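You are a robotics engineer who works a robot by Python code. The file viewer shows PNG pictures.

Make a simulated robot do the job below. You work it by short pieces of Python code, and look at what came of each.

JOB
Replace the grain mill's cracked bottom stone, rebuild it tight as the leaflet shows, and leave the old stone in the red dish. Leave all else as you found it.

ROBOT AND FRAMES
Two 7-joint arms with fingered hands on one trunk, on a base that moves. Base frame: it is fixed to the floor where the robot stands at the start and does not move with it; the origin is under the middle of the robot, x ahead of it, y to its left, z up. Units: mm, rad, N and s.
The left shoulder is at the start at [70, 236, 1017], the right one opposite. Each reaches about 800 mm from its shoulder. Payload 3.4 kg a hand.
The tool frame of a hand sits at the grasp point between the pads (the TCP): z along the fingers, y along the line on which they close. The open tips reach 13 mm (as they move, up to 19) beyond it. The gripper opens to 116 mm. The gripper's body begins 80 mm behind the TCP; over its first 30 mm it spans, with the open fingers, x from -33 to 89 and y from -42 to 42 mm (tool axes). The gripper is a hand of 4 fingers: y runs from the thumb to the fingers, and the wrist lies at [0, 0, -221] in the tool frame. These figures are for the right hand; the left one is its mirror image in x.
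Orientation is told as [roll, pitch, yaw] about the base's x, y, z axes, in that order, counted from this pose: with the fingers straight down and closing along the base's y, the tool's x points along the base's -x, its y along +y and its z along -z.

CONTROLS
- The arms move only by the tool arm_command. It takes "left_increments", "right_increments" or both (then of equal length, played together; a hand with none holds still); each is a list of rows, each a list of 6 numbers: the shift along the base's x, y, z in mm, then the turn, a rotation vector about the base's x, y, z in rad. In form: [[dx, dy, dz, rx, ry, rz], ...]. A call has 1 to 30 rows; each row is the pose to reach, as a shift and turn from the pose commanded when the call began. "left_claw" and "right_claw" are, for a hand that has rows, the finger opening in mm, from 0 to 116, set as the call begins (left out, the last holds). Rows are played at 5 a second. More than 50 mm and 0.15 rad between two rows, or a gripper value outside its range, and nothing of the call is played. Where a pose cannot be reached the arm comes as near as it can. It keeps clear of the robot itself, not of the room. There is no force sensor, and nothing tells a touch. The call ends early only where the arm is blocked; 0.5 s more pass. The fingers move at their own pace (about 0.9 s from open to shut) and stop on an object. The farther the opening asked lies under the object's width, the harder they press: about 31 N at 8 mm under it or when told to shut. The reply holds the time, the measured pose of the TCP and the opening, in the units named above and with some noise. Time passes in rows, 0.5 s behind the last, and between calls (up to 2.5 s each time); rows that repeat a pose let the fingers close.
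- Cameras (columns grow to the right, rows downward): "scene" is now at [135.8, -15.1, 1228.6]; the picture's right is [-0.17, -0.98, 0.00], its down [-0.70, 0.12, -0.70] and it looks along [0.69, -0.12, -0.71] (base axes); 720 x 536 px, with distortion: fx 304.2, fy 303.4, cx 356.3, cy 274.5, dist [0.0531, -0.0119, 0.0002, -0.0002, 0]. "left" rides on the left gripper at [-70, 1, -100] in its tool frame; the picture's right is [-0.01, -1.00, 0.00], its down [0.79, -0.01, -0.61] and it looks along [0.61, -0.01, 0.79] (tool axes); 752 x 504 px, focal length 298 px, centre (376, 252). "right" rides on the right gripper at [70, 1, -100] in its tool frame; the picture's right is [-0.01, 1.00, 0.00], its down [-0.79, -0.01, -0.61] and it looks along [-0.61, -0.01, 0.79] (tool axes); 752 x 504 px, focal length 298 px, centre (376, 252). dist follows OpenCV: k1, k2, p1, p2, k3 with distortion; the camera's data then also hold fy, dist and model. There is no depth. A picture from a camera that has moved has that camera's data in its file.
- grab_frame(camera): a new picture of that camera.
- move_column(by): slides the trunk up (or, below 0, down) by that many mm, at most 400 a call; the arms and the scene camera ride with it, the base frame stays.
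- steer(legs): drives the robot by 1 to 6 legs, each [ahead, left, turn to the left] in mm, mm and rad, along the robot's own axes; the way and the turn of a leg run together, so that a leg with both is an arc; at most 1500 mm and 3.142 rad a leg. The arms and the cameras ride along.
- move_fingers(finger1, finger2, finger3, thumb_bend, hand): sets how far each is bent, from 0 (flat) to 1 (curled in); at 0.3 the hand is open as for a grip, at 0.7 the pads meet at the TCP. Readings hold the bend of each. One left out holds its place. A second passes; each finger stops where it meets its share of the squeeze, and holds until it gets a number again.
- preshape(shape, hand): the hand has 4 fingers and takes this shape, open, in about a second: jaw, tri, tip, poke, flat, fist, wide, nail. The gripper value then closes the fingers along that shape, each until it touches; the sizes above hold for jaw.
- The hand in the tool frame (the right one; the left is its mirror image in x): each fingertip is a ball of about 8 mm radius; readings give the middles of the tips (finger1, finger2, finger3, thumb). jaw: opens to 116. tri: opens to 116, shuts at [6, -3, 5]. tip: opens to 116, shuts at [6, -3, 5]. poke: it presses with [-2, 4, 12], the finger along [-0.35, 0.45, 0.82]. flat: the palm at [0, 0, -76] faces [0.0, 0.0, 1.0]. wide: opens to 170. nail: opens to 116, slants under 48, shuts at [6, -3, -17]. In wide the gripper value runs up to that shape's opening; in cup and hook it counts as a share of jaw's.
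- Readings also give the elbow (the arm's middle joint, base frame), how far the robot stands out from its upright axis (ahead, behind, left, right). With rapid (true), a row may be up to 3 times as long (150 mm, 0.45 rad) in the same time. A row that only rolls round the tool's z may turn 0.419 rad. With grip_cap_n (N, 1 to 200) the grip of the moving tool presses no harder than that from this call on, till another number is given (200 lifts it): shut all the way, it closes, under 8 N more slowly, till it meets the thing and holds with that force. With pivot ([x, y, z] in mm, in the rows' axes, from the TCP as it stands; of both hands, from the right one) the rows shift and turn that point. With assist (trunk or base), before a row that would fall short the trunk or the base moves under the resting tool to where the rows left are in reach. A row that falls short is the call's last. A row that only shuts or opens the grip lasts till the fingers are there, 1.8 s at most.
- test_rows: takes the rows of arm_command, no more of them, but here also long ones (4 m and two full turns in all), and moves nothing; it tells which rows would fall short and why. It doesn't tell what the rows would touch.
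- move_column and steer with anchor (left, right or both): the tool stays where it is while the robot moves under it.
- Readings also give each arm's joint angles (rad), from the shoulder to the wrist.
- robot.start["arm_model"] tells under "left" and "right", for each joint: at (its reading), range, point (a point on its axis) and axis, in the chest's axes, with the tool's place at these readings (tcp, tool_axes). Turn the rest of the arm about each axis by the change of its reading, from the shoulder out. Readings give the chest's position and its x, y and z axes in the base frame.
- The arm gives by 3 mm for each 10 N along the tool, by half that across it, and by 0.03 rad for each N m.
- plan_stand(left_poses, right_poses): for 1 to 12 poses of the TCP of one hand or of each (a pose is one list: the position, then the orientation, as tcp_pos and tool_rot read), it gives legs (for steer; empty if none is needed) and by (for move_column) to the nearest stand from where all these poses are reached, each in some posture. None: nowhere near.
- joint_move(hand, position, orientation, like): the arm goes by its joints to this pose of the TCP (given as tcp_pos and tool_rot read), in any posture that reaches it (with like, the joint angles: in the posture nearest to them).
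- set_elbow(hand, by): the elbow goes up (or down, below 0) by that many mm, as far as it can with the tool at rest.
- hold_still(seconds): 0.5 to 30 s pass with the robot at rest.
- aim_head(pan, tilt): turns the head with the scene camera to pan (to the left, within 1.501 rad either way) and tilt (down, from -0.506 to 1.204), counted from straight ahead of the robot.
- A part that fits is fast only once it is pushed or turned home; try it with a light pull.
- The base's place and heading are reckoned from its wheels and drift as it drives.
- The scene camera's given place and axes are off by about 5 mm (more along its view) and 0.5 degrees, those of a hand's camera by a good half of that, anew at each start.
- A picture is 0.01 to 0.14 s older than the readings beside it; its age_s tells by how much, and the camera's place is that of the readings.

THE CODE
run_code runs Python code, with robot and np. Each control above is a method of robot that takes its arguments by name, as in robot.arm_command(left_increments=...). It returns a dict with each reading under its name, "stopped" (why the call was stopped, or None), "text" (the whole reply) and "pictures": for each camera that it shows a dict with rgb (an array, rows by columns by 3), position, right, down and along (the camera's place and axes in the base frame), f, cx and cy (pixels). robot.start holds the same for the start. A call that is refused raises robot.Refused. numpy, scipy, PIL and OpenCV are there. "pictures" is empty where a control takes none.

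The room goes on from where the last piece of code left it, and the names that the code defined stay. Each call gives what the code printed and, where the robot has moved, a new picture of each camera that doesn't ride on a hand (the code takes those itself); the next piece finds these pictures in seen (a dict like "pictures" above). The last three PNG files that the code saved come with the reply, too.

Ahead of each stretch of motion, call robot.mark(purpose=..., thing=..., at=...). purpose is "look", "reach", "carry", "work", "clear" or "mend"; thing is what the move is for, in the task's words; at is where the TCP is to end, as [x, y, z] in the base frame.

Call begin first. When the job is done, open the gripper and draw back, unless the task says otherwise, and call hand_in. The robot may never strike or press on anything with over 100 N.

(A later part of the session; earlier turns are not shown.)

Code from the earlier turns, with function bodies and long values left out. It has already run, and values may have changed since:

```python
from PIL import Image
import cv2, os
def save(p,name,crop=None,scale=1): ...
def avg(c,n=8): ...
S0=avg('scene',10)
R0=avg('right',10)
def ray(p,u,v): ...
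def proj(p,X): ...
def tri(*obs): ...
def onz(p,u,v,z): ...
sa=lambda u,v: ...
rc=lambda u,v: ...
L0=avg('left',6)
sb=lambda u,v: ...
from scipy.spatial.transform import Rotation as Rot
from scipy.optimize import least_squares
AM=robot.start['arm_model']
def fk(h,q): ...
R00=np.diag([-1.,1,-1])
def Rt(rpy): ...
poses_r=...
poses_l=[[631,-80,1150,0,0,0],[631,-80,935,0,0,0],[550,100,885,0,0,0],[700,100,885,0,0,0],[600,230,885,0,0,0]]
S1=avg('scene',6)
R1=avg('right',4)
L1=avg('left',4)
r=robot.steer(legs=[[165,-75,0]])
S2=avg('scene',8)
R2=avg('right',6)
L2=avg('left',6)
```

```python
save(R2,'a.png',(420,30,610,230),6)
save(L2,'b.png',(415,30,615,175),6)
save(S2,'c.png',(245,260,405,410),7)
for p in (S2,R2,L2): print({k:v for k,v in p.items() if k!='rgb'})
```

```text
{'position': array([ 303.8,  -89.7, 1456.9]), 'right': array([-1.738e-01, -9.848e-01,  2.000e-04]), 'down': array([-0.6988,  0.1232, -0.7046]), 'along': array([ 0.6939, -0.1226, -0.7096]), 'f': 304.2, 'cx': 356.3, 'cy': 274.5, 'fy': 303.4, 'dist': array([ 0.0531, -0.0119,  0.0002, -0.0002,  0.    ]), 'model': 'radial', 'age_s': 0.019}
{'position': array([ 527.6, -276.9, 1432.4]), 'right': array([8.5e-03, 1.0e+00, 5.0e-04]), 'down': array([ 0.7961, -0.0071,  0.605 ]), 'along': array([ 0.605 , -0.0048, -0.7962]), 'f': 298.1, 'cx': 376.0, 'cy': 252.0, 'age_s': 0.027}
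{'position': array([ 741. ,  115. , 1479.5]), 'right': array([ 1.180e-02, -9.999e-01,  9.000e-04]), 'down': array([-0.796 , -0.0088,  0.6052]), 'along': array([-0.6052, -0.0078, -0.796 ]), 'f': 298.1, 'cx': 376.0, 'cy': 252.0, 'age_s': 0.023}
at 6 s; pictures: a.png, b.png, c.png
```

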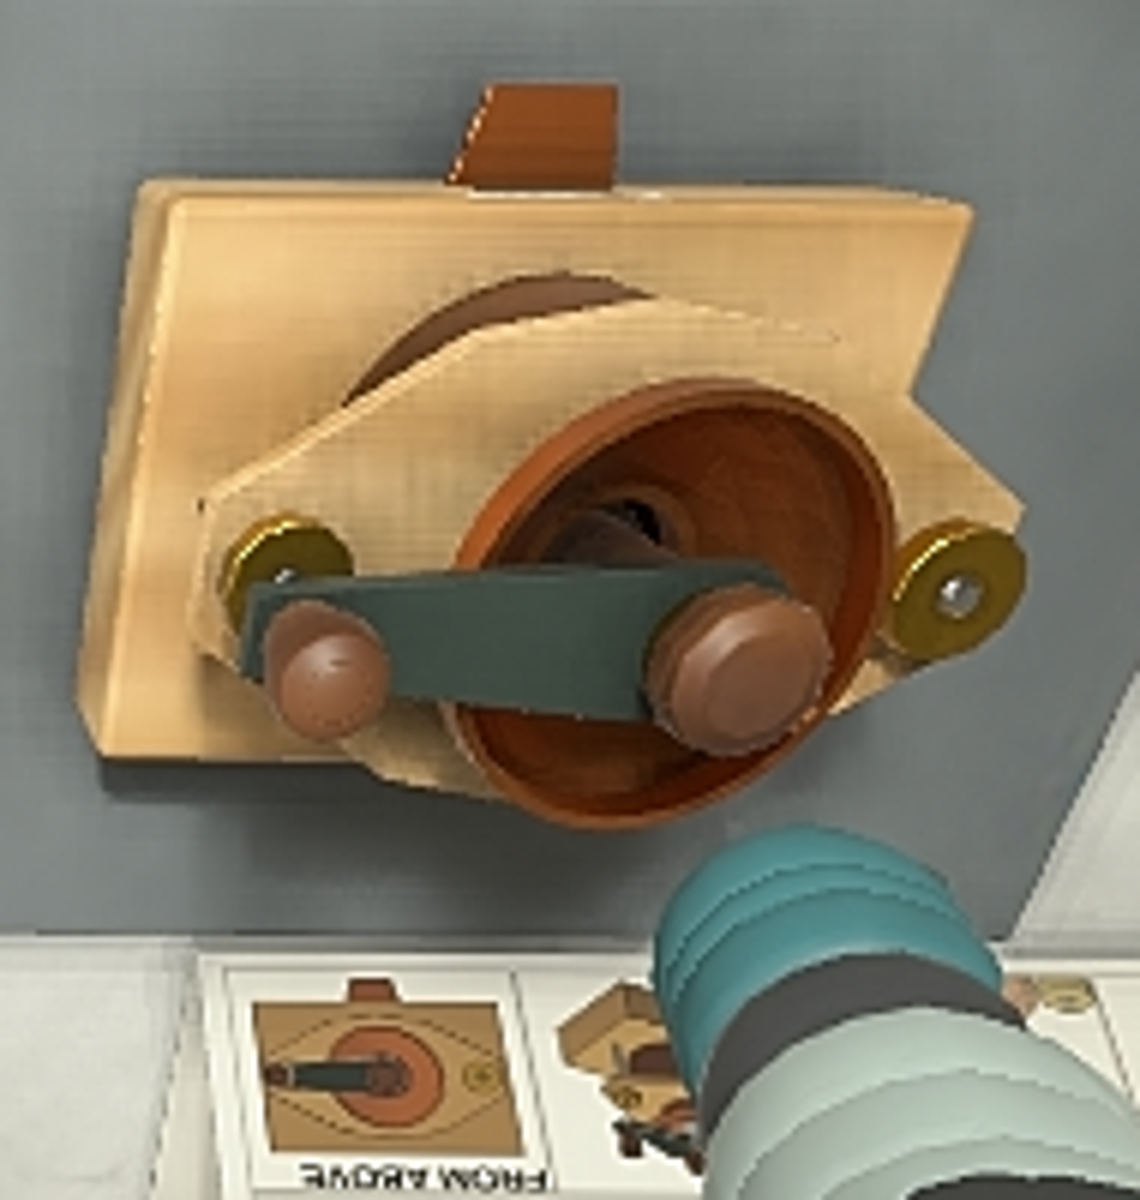

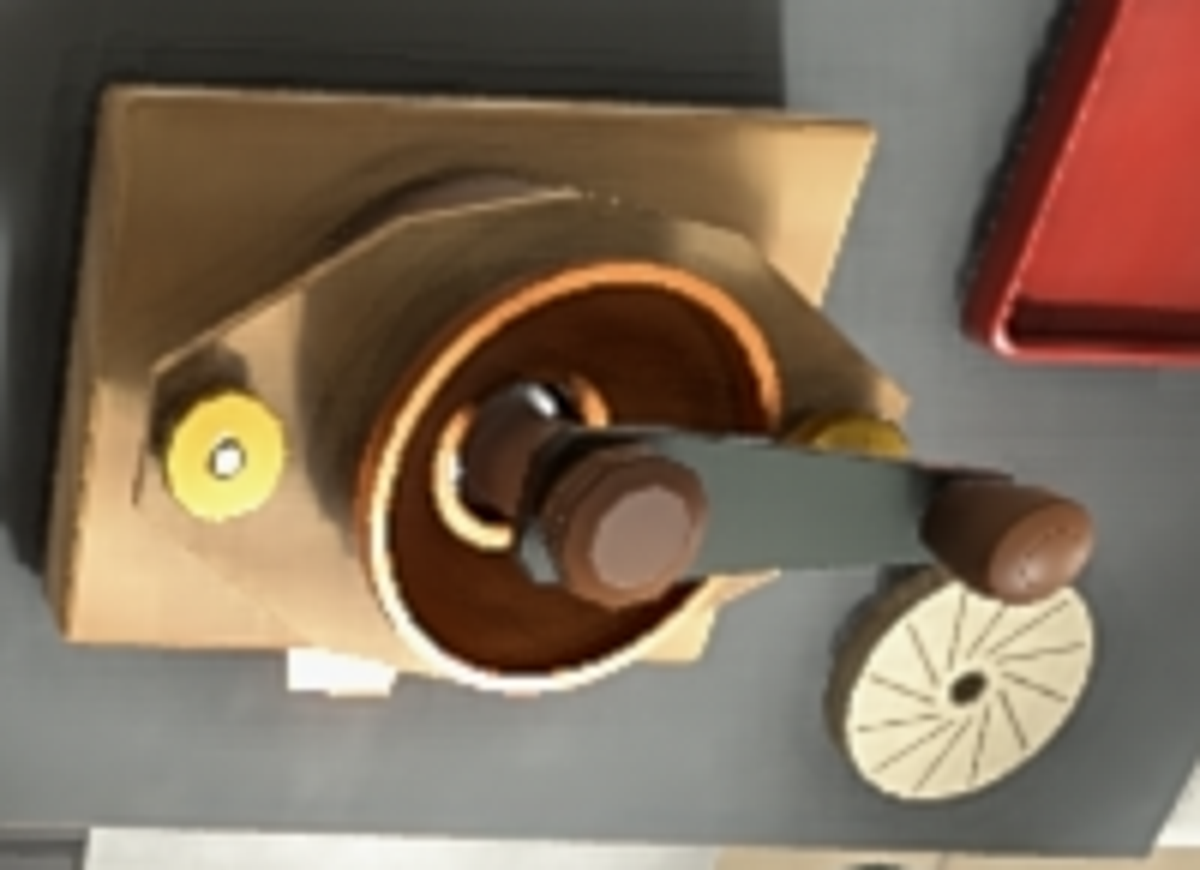

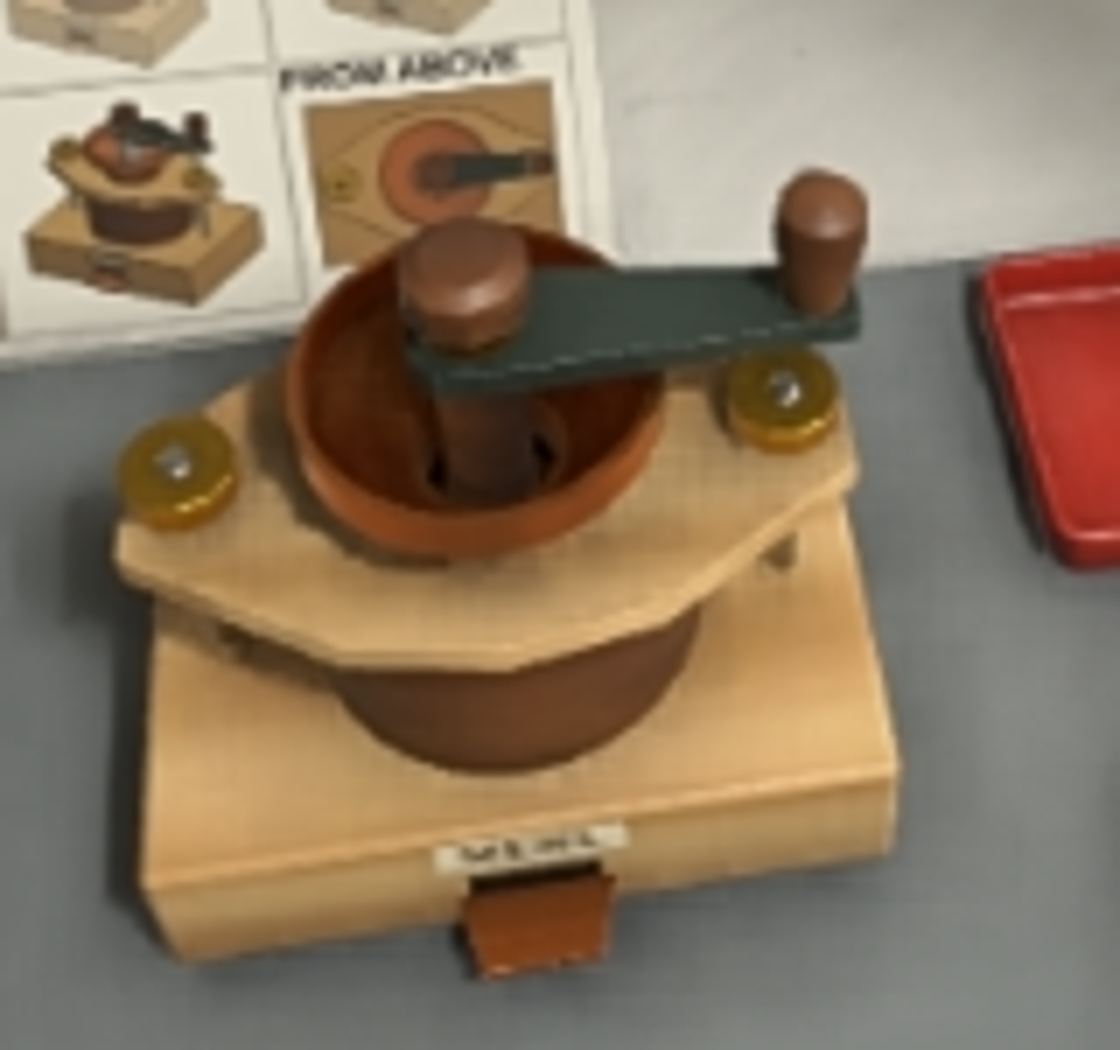

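```python
VIEWS={}; OBS=[]
def addview(name,p,cam,stand=2): VIEWS[name]=(p,cam,stand)
def addobs(name,crop,scale,pts,sig=0.5):
    for k,(u,v) in pts.items(): OBS.append((name,k,crop[0]+u/scale-0.5,crop[1]+v/scale-0.5,sig))
for n,p,c,s in [('S0',S0,'scene',0),('R0',R0,'right',0),('L0',L0,'left',0),('S1',S1,'scene',0),('R1',R1,'right',0),('L1',L1,'left',0),('S2',S2,'scene',2),('R2',R2,'right',2),('L2',L2,'left',2)]: addview(n,p,c,s)
addobs('R2',(420,30),6,dict(studL=(958,594),knob=(752,672),FR=(178,203),FL=(972,210),BR=(103,755)))
addobs('L2',(415,30),6,dict(studL=(228,458),knob=(643,533),BL=(118,92),BR=(876,123),FL=(68,640),FR=(697,660),hole=(968,687)))
addobs('S2',(245,260),7,dict(studL=(173,458),studR=(787,388),knob=(463,260),FL=(145,888),FR=(897,770)))
addobs('S0',(270,85),6,dict(studL=(128,418),studR=(688,382),knob=(408,152),FL=(103,838),FR=(785,778),BL=(103,590)))
addobs('S0',(390,150),6,dict(hole=(424,485),matFR=(831,634)))
addobs('R0',(250,150),4,dict(studR=(703,767),FR=(617,385),hole=(259,272)))
def blob(p,u,v,rad=4,dark=True):
    g=p['rgb'].mean(2)
    for it in range(3):
        u0,v0=int(round(u)),int(round(v)); w=g[v0-rad:v0+rad+1,u0-rad:u0+rad+1]
        bg=np.percentile(w,75 if dark else 25); d=(bg-w) if dark else (w-bg)
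        d=np.clip(d-0.3*d.max(),0,None); yy,xx=np.mgrid[-rad:rad+1,-rad:rad+1]
        u=u0+(d*xx).sum()/d.sum(); v=v0+(d*yy).sum()/d.sum()
    return u,v
for vn,k,u,v in [('R2','hole',373.5,47.2),('S2','hole',429.5,379),('R1','hole',334.5,154.5),('R2','dot1',413,206),('R2','dot2',408,248.5),('R1','dot1',379.5,265),('R1','dot2',378,297),('R0','dot1',380,341),('R0','dot2',378,374),('L2','dot3',280.5,77),('R2','dot3',692,114),('R1','dot3',609,197),('S2','dot3',132,384),('S0','dot3',144,238),('R0','dot3',702,266),('S2','dot2',355,256)]:
    uu,vv=blob(VIEWS[vn][0],u,v,6 if k=='dot3' else 4); print(vn,k,round(uu,1),round(vv,1)); OBS.append((vn,k,uu,vv,0.4))
CAMS=['scene','left','right']
CAL={c:np.zeros(6) for c in CAMS}
def corr(p,cam,cal=None,drift=None,vn=None):
    c=CAL[cam] if cal is None else cal
    R=np.stack([p['right'],p['down'],p['along']],1)
    u,_,vt=np.linalg.svd(R); R=u@vt
    pos=np.array(p['position'])+R@c[:3]; R=R@Rot.from_rotvec(c[3:]).as_matrix()
    if vn is not None: pos=pos+vn[:3]; R=Rot.from_rotvec(vn[3:]).as_matrix()@R
    if drift is not None:
        Rz=Rot.from_rotvec([0,0,drift[2]]).as_matrix(); pos=Rz@pos+[drift[0],drift[1],0]; R=Rz@R
    q=dict(p); q.update(position=pos,right=R[:,0],down=R[:,1],along=R[:,2]); return q
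def bundle(verbose=True):
    global CAL,PT,DR,VN
    cnt={}
    for o in OBS: cnt.setdefault(o[1],[]).append(o)
    names=[k for k in cnt if len(cnt[k])>1]
    vs=sorted({o[0] for o in OBS if o[1] in names})
    X0=[tri(*[(VIEWS[o[0]][0],o[2],o[3]) for o in cnt[k]])[0] for k in names]
    nv=len(vs)
    x0=np.concatenate([np.zeros(21+6*nv),np.ravel(X0)])
    def un(x): return {c:x[6*i:6*i+6] for i,c in enumerate(CAMS)},x[18:21],{v:x[21+6*i:27+6*i] for i,v in enumerate(vs)},dict(zip(names,x[21+6*nv:].reshape(-1,3)))
    byv={v:[o for o in OBS if o[0]==v and o[1] in names] for v in vs}
    def res(x,raw=False):
        cal,dr,vn,pt=un(x); out=[]; lab=[]
        for v in vs:
            p,c,s=VIEWS[v]; q=corr(p,c,cal[c],dr if s==0 else None,vn[v])
            os_=byv[v]; e=proj(q,[pt[o[1]] for o in os_])-np.array([[o[2],o[3]] for o in os_])
            if raw: lab+=[(v,o[1],ee.round(1)) for o,ee in zip(os_,e)]
            out.append((e/np.array([[o[4]] for o in os_])).ravel())
            out.append(vn[v]/np.array([.4,.4,.4,.001,.001,.001]))
        if raw: return lab
        out.append(cal['scene']/np.array([4,4,6,.007,.007,.007]))
        for c in ('left','right'): out.append(cal[c]/np.array([2,2,3,.004,.004,.004]))
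        out.append(dr/np.array([6,6,.008]))
        return np.concatenate(out)
    s=least_squares(res,x0,loss='soft_l1',x_scale='jac')
    CAL,DR,VN,PT=un(s.x)
    cov=np.linalg.inv(s.jac.T@s.jac); sd=np.sqrt(np.diag(cov)); sc,sdr,_,sp=un(sd)
    if verbose:
        np.set_printoptions(suppress=True,precision=4,linewidth=160)
        for c in CAMS: print(c,CAL[c],'sd',sc[c])
        print('drift',DR)
        for k in names:
            if not k.startswith('_'): print(k,PT[k].round(1),sp[k].round(1))
        print('big',[l for l in res(s.x,True) if np.abs(l[2]).max()>0.9])
bundle()
```

```text
R2 hole 373.4 47.2
S2 hole 429.3 378.7
R1 hole 334.7 154.4
R2 dot1 412.9 206.2
R2 dot2 407.9 248.7
R1 dot1 379.2 264.9
R1 dot2 377.7 297.2
R0 dot1 380.2 341.2
R0 dot2 378.3 374.2
L2 dot3 280.5 76.9
R2 dot3 692.3 113.9
R1 dot3 612.6 199.6
S2 dot3 132.0 383.7
S0 dot3 143.3 237.8
R0 dot3 705.3 268.5
S2 dot2 354.3 256.2
scene [-0.8595  2.2318 12.3776 -0.0048  0.0057 -0.0009] sd [2.2962 2.4758 3.1041 0.0041 0.004  0.0035]
left [-0.613   2.1732 -0.3742  0.0005 -0.0042 -0.0014] sd [1.8497 2.8349 2.3405 0.0034 0.0038 0.0034]
right [-0.8294  0.6597  2.147   0.001  -0.0035 -0.0019] sd [1.8452 1.8378 2.99   0.0028 0.0034 0.0032]
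drift [2.6837 0.6357 0.0019]
studL [646.1   2.8 998.9] [2.6 2.3 3.1]
knob [ 643.8  -75.4 1062.1] [2.5 2.1 2.9]
FR [ 574.5 -171.4  912.5] [2.7 2.4 3.4]
FL [577.8  24.6 912.8] [2.7 2.5 3.4]
BR [ 711.7 -173.8  912.8] [2.7 2.5 3.8]
BL [716.3  25.2 912.3] [2.8 2.9 3.7]
hole [ 555.7 -282.6  876.3] [2.8 2.5 3.7]
studR [ 639.2 -152.  1000.7] [3.1 2.2 3.3]
dot1 [ 846.1 -200.2  849. ] [3.4 2.8 4.3]
dot2 [ 963.1 -204.5  847.9] [3.9 2.9 4.5]
dot3 [662.6 292.6 852.8] [3.  3.5 4.2]
big [('R1', 'dot3', array([-2.3, -0.8])), ('R2', 'dot3', array([1. , 0.7])), ('S0', 'BL', array([-1.7,  0.2]))]
at 6 s; pictures: none, as the robot has not moved
```

```python
from PIL import ImageDraw
OBS[:]=[o for o in OBS if not (o[1]=='dot3' and o[0] in('R1','R0')) and not (o[0]=='S0' and o[1]=='BL')]
bundle()
def V(n):
    p,c,s=VIEWS[n]; return corr(p,c,None,DR if s==0 else None,VN.get(n))
def circ(x,y,z,r,n=72):
    t=np.linspace(0,2*np.pi,n); return np.stack([x+r*np.cos(t),y+r*np.sin(t),z+0*t],1)
COL=['red','lime','cyan','yellow','magenta','blue','white','orange']
def overlay(p,name,crop,scale,curves,gain=1.0,gamma=1.0):
    a=np.clip(255*(np.clip(p['rgb']*gain,0,255)/255)**gamma,0,255).astype(np.uint8)
    im=Image.fromarray(a).crop(crop); im=im.resize((int(im.width*scale),int(im.height*scale)),Image.BICUBIC)
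    d=ImageDraw.Draw(im)
    for i,c in enumerate(curves):
        uv=(proj(p,c)+0.5-np.array(crop[:2]))*scale
        for u,v in uv: d.ellipse([u-1,v-1,u+1,v+1],fill=COL[i%8])
    im.save(name)
ax,ay=643.8,-75.2
cs=[circ(ax,ay,1057,17),circ(ax,ay,1043,17),circ(ax,ay,1036,13),circ(ax,ay,1020,45),circ(ax,ay,1009,45),circ(ax,ay,912.5,52),circ(646,2.8,995,15),circ(646,2.8,985,15),circ(641,-153,995,15),circ(ax,ay,985,26)]
overlay(V('S0'),'a.png',(270,85,430,260),7,cs)
overlay(V('R2'),'b.png',(420,30,610,190),6,cs)
overlay(V('L2'),'c.png',(415,30,615,175),6,cs)
```

```text
scene [-1.9182  2.3472 12.4194 -0.0031  0.0087 -0.005 ] sd [2.4512 2.4238 2.6649 0.0038 0.0039 0.0034]
left [-0.917   1.5355  0.14    0.0004 -0.0015 -0.0004] sd [1.9577 2.316  2.2507 0.0033 0.0031 0.0031]
right [-1.565   0.8304  1.0658 -0.0014 -0.0024 -0.0006] sd [2.1228 1.8651 2.468  0.0028 0.0029 0.0028]
drift [ 3.2676  1.3451 -0.001 ]
studL [646.5   1.8 999.1] [2.3 2.2 2.9]
knob [ 644.2  -76.1 1062.5] [2.3 2.1 2.6]
FR [ 575.2 -172.6  913.6] [2.5 2.4 3.1]
FL [578.3  23.3 913.1] [2.5 2.4 3.2]
BR [ 712.2 -174.9  913.3] [2.5 2.5 3.4]
hole [ 556.3 -283.7  877.5] [2.6 2.5 3.3]
studR [ 640.3 -153.1 1001.7] [2.8 2.2 2.9]
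dot1 [ 846.1 -201.7  851.8] [3.2 2.7 3.9]
dot2 [ 962.8 -206.3  851. ] [3.6 2.8 4.1]
dot3 [662.7 290.6 851.4] [2.8 3.1 4. ]
big []
at 6 s; pictures: a.png, b.png, c.png
```

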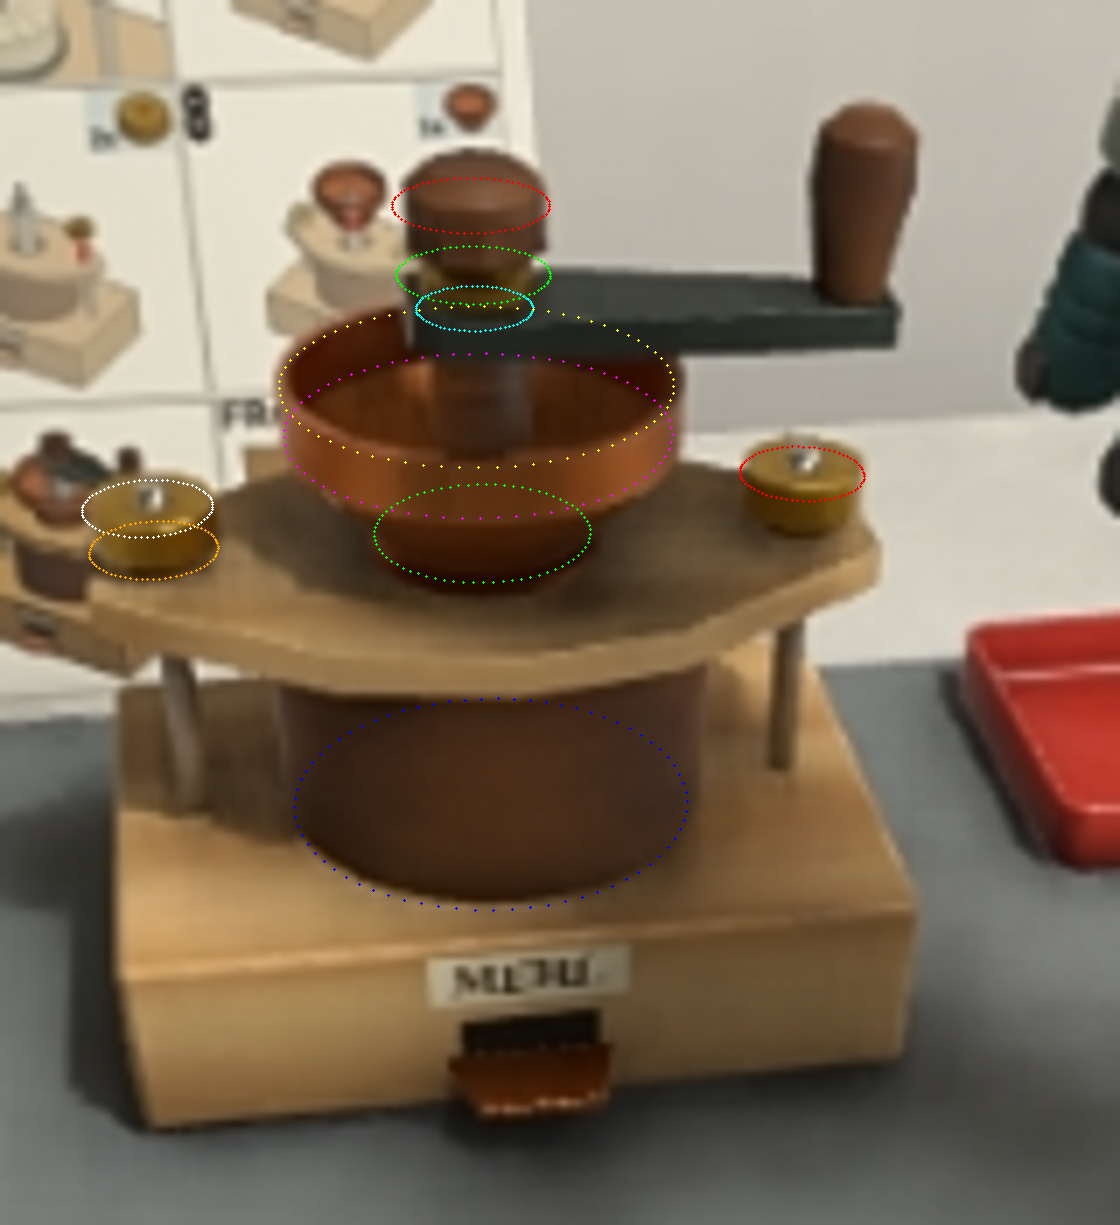

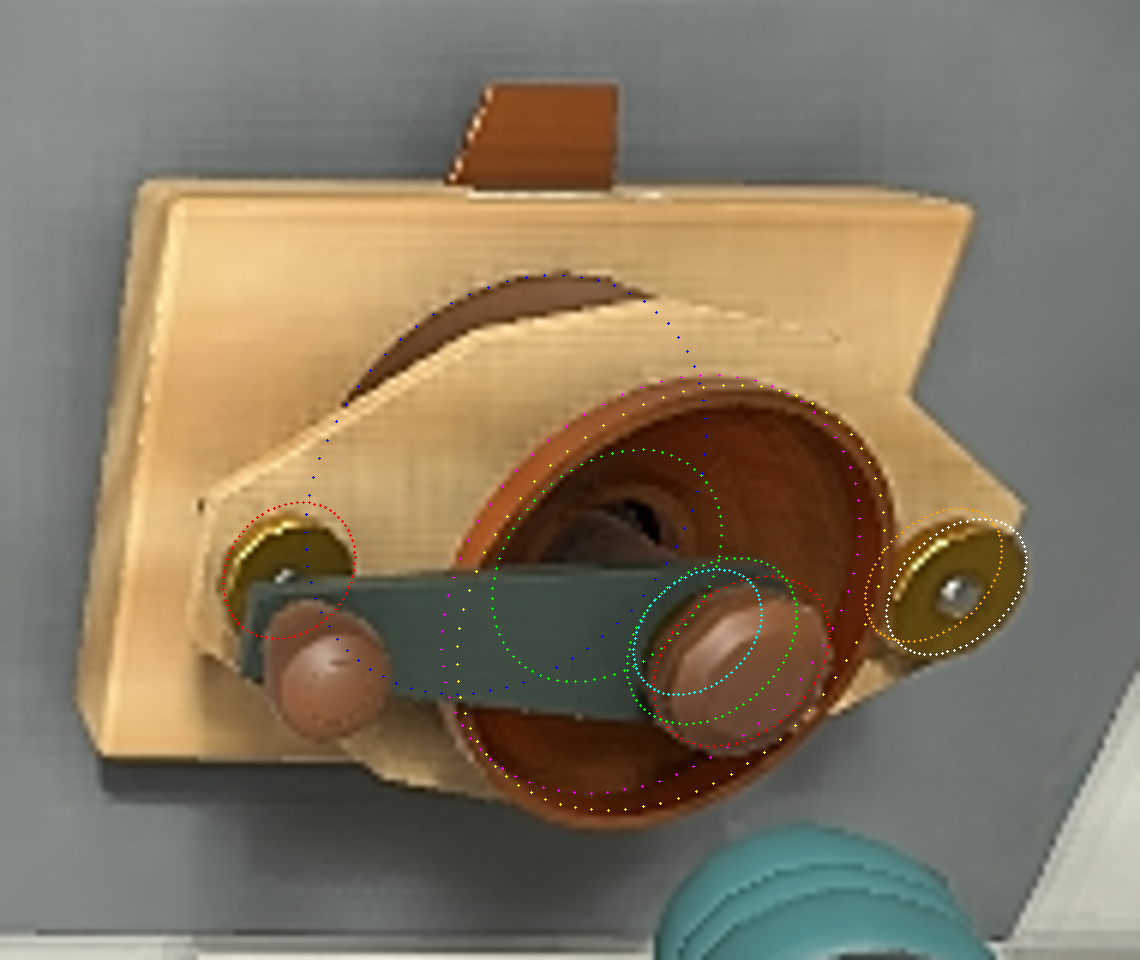

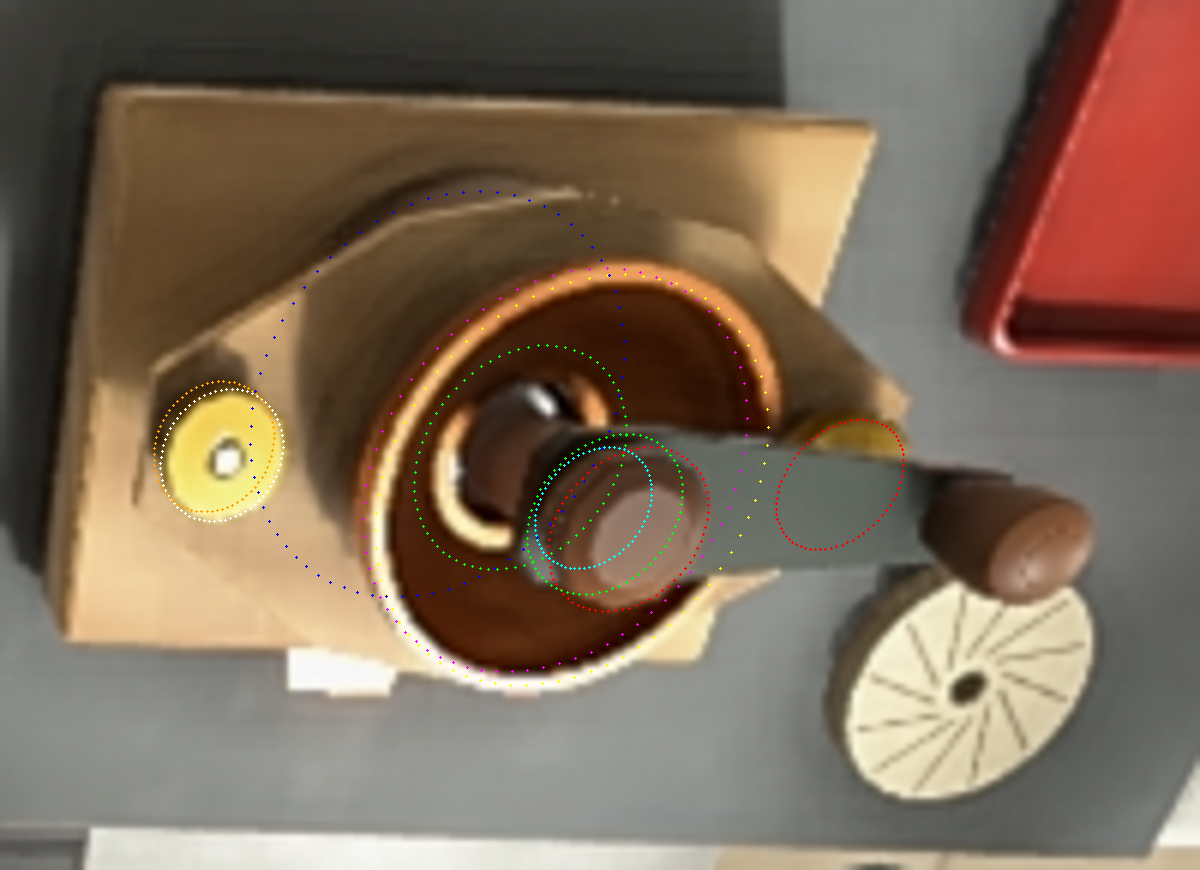

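```python
def rd(n=6):
    rs=[robot.grab_frame(camera='scene') for i in range(n)]
    return rs
rs=rd(8); print(rs[0].keys())
for k in ('right_tcp_pos','right_tool_rot','left_tcp_pos','left_tool_rot','right_gripper_width'):
    if k in rs[0]: a=np.array([x[k] for x in rs]); print(k,a.mean(0),a.std(0))
print([x['pictures']['scene']['position'] for x in rs])
print([robot.grab_frame(camera='right')['pictures']['right']['position'] for i in range(5)])
p0=np.array(r['right_tcp_pos'])
tgt=np.array([644.2,-76,1052])-p0
for y0 in (-3.6,-3.3):
    rows=[list(tgt*[1,1,0.5])+[0,0,y0/2], list(tgt*[1,1,0.8])+[0,0,y0], list(tgt)+[0,0,y0]]+[list(tgt)+[0,0,y] for y in np.arange(y0+0.4,2.9,0.4)]
    print(robot.test_rows(right_increments=[[float(v) for v in x] for x in rows])['text'])
```

```text
dict_keys(['stopped', 'text', 'taken', 'pictures'])
[array([ 303.8,  -89.7, 1456.9]), array([ 303.8,  -89.7, 1456.9]), array([ 303.8,  -89.7, 1456.9]), array([ 303.8,  -89.7, 1456.9]), array([ 303.8,  -89.7, 1456.9]), array([ 303.8,  -89.7, 1456.9]), array([ 303.8,  -89.7, 1456.9]), array([ 303.8,  -89.7, 1456.9])]
[array([ 527.6, -276.9, 1432.4]), array([ 527.6, -276.9, 1432.4]), array([ 527.6, -276.9, 1432.4]), array([ 527.6, -276.9, 1432.4]), array([ 527.6, -276.9, 1432.4])]
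right hand would fall short: row 19 (row 19: joint 7 at its end (1 is at the shoulder); short by 2.0 mm and 0.157 rad; another posture of the arm reaches the last pose; with assist the robot looks for a place from which the rows are in reach)
right fingertips at the last pose, as now bent (base frame): [[641.0, -144.0, 1048.0], [605.0, -132.0, 1048.0], [649.0, -7.0, 1048.0], [685.0, -20.0, 1048.0]]
right hand would fall short: row 18 (row 18: joint 7 at its end (1 is at the shoulder); short by 0.0 mm and 0.052 rad; another posture of the arm reaches the last pose; with assist the robot looks for a place from which the rows are in reach)
right fingertips at the last pose, as now bent (base frame): [[634.0, -143.0, 1048.0], [600.0, -127.0, 1048.0], [656.0, -8.0, 1048.0], [690.0, -24.0, 1048.0]]
at 6 s; pictures: scene
```

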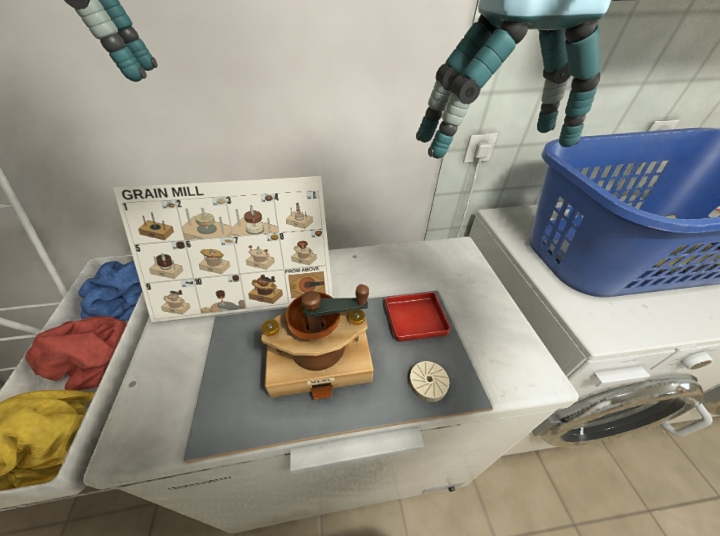

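```python
LAST=r
CMD={'right':np.array([595.8,-278.2,1331.0,0,0,0.001]),'left':np.array([671.9,114.3,1381.0,0,0,0.001])}
LOG=[]
def P6(w):
    w=list(w)
    return np.array(w if len(w)==6 else [w[0],w[1],w[2],0,0,w[3]],float)
def rows_of(h,poses):
    c=CMD[h]; R0_=Rot.from_euler('xyz',c[3:]); out=[]
    for p in poses:
        if np.allclose(p[3:5],c[3:5],atol=1e-9): rv=[0,0,p[5]-c[5]]
        else: rv=(Rot.from_euler('xyz',p[3:])*R0_.inv()).as_rotvec()
        out.append([float(v) for v in list(p[:3]-c[:3])+list(rv)])
    return out
def sample(start,wps,v=42,w=0.14,blend=25,n=None,ease=True):
    pts=[start]+[P6(x) for x in wps]
    poly=[pts[0]]
    for i in range(1,len(pts)-1):
        a,b,c=pts[i-1],pts[i],pts[i+1]
        la=np.linalg.norm(b[:3]-a[:3]); lc=np.linalg.norm(c[:3]-b[:3])
        if blend>0 and la>1 and lc>1:
            d=min(blend,la/2,lc/2); p=b+(a-b)*d/la; q=b+(c-b)*d/lc
            for t in np.linspace(0,1,9): poly.append((1-t)**2*p+2*t*(1-t)*b+t*t*q)
        else: poly.append(b)
    poly.append(pts[-1]); poly=np.array(poly)
    d=np.diff(poly,axis=0); cost=np.maximum(np.linalg.norm(d[:,:3],axis=1)/v,np.linalg.norm(d[:,3:],axis=1)/w)+1e-9
    s=np.r_[0,np.cumsum(cost)]; T=s[-1]
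    if n is None: n=int(np.ceil(T))+(2 if (ease and T>1.5) else 0); n=max(n,1)
    wt=np.ones(n)
    if ease and n>=4: wt[0]=0.45; wt[-1]=0.3; wt[-2]=0.7; wt[1]=0.85
    t=np.cumsum(wt)/wt.sum()*T
    return [np.array([np.interp(tt,s,poly[:,k]) for k in range(6)]) for tt in t]
def report(res,h):
    m=np.array(res[h+'_tcp_pos']); rot=np.array(res[h+'_tool_rot']); c=CMD[h]
    er=(Rot.from_euler('xyz',rot)*Rot.from_euler('xyz',c[3:]).inv()).as_rotvec()
    print(f"{h} t={res['clock']} cmd={c[:3].round(1)} yaw={c[5]:.3f} err={(m-c[:3]).round(1)} rerr={er.round(3)} w={res[h+'_gripper_width']} q7={res[h+'_joint angles'][6]} stop={res['stopped']}")
def play(poses,claw={},**kw):
    global LAST
    n=max(len(v) for v in poses.values())
    poses={h:list(v)+[v[-1]]*(n-len(v)) for h,v in poses.items()}
    first=True
    for i in range(0,n,30):
        a={h+'_increments':rows_of(h,v[i:i+30]) for h,v in poses.items()}
        if first:
            for h,c in claw.items():
                if c is not None: a[h+'_claw']=float(c)
        first=False
        res=robot.arm_command(**a,**kw); LAST=res
        for h,v in poses.items(): CMD[h]=np.array(v[i:i+30][-1]); report(res,h)
        LOG.append(({h:CMD[h].copy() for h in CMD},{k:v for k,v in res.items() if k!='pictures'}))
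        if res['stopped']:
            print('STOPPED',res['text']); raise RuntimeError('stopped')
    return res
def go(h,wps,claw=None,v=42,w=0.14,blend=25,n=None,ease=True,**kw):
    return play({h:sample(CMD[h],wps,v,w,blend,n,ease)},{h:claw},**kw)
def grip(h,claw,**kw): return play({h:[CMD[h].copy()]},{h:claw},**kw)
def mark(p,t,at): robot.mark(purpose=p,thing=t,at=[float(x) for x in at[:3]])
def snap(name,cam,n=3):
    p=avg(cam,n); addview(name,p,cam,2); return p
mark('reach','crank knob',[644.2,-76,1052])
res=go('right',[(622,-170,1215,-1.6)],claw=60)
print(res['text']); print(res['pictures'].keys())
R3=snap('R3','right')
res=go('right',[(644.2,-76,1115,-3.2)])
R4=snap('R4','right'); S4=snap('S4','scene'); L4=snap('L4','left')
save(R3,'a.png',None,1.6); save(R4,'b.png',None,1.6); save(L4,'c.png',None,1.6)
```

```text
right t=9.5 cmd=[ 622. -170. 1215.] yaw=-1.600 err=[0.1 1.  0.9] rerr=[-0.002 -0.003 -0.001] w=59.0 q7=0.981 stop=None
clock: 9.5
left_tcp_pos: [672.7, 114.6, 1380.1]
left_tool_rot: [0.0, 0.003, 0.002]
left_gripper_width: 115.9
left_shape: jaw
left_bend: [0.3, 0.3, 0.3, 0.3]
left_fingertips: [[-18.7, 66.2, 5.2], [19.2, 65.9, 5.2], [19.0, -66.2, 4.5], [-19.1, -65.6, 5.4]]
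left_joint angles: [2.496, 0.201, -2.257, 0.696, -0.681, 2.019, -1.192]
left_elbow: [419.5, 193.6, 1451.1]
right_tcp_pos: [622.1, -169.0, 1215.9]
right_tool_rot: [0.003, -0.002, -1.601]
right_gripper_width: 59.0
right_shape: jaw
right_bend: [0.5, 0.5, 0.5, 0.5]
right_fingertips: [[19.1, 37.3, 5.1], [-18.8, 36.8, 4.7], [-19.3, -37.1, 5.0], [18.8, -38.9, 4.5]]
right_joint angles: [2.396, 0.44, -2.028, 1.576, 2.292, -1.546, 0.981]
right_elbow: [424.5, -401.8, 1428.1]
right joints allow a turn about the tool's z of: [2.269, -4.189]
trunk travel left (down, up): [-752.0, 188.0]
robot x, y, heading: [172.8, -76.2, 0.0]
stands out: [600.0, 263.0, 344.0, 403.0]
chest position: [172.1, -74.3, 1246.0]
chest axes: [[1.0, 0.001, -0.0028], [-0.001, 1.0, 0.0], [0.0028, 0.0, 1.0]]
head pan, tilt: [-0.176, 0.787]
dict_keys([])
right t=12.7 cmd=[ 644.2  -76.  1115. ] yaw=-3.200 err=[ 1.5 -0.3  0.3] rerr=[-0.002  0.004  0.002] w=59.0 q7=2.63 stop=None
at 13 s; pictures: scene, a.png, b.png, c.png
```

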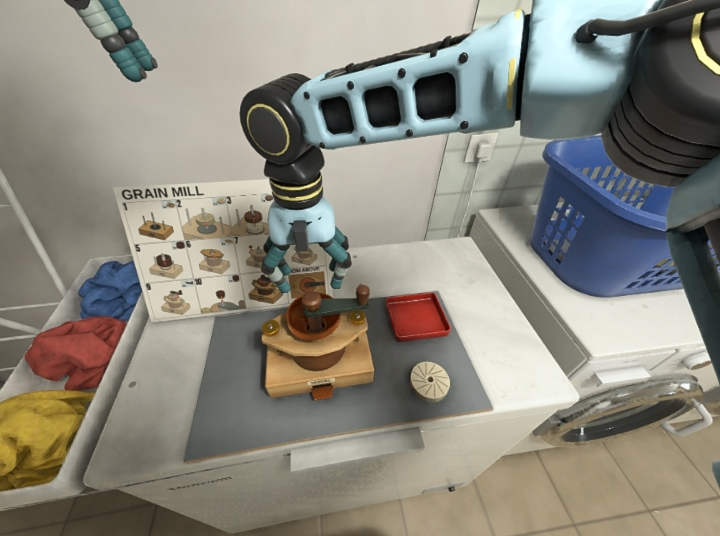

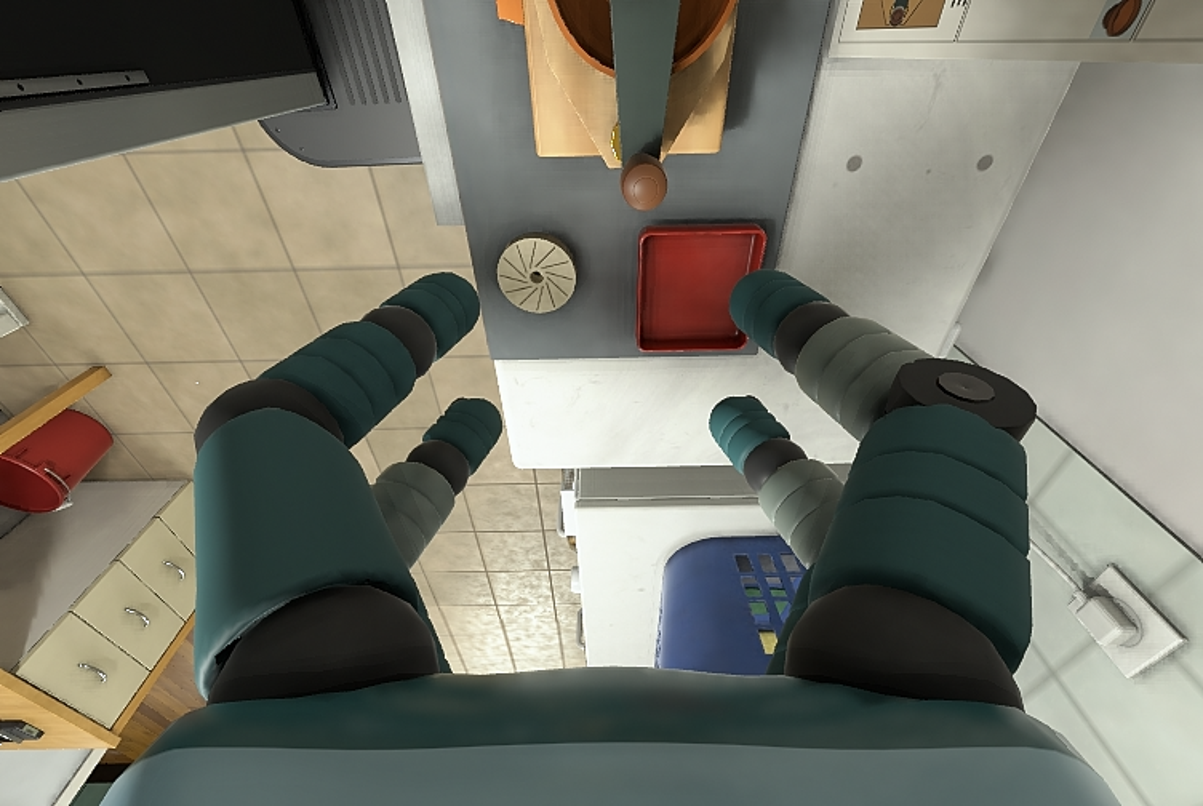

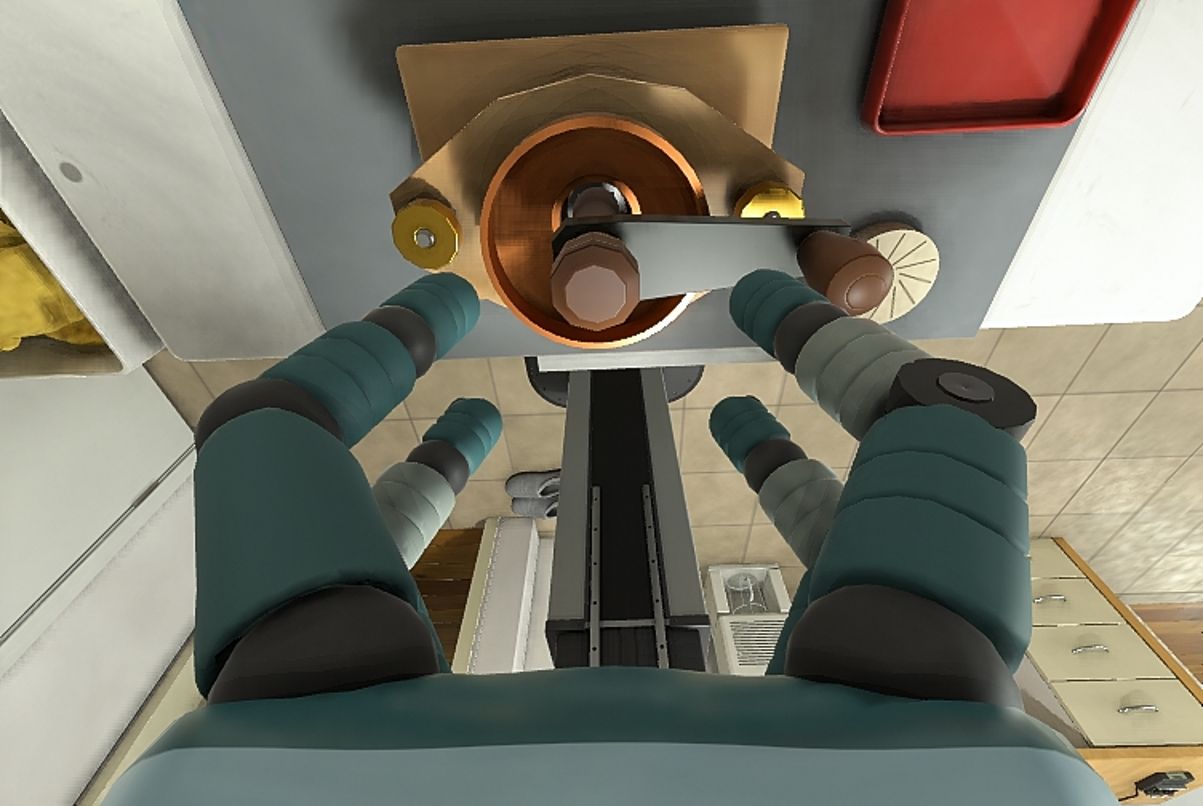

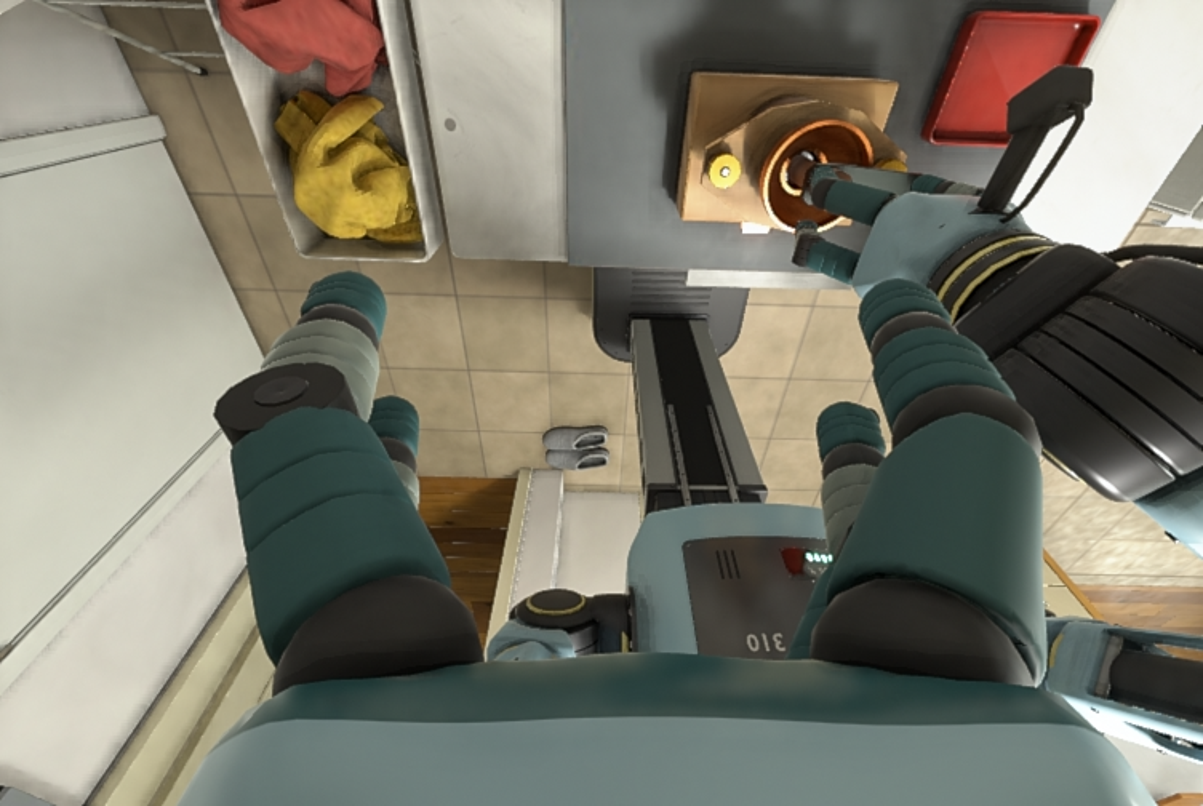

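```python
save(R4,'a.png',(230,5,600,230),3.5)
save(R3,'b.png',(280,60,640,240),3.5)
save(S4,'c.png',(240,180,400,400),5)
for p in (R3,R4,L4,S4): print(p['position'],p['along'])
```

```text
[ 626.   -99.5 1316.5] [-0.02   -0.6081 -0.7936]
[ 715.6  -78.9 1215.2] [-0.6075  0.0392 -0.7933]
[ 743.6  116.5 1478.9] [-0.6077 -0.0071 -0.7941]
[ 305.8  -88.8 1457. ] [ 0.6928 -0.1231 -0.7105]
at 13 s; pictures: a.png, b.png, c.png
```

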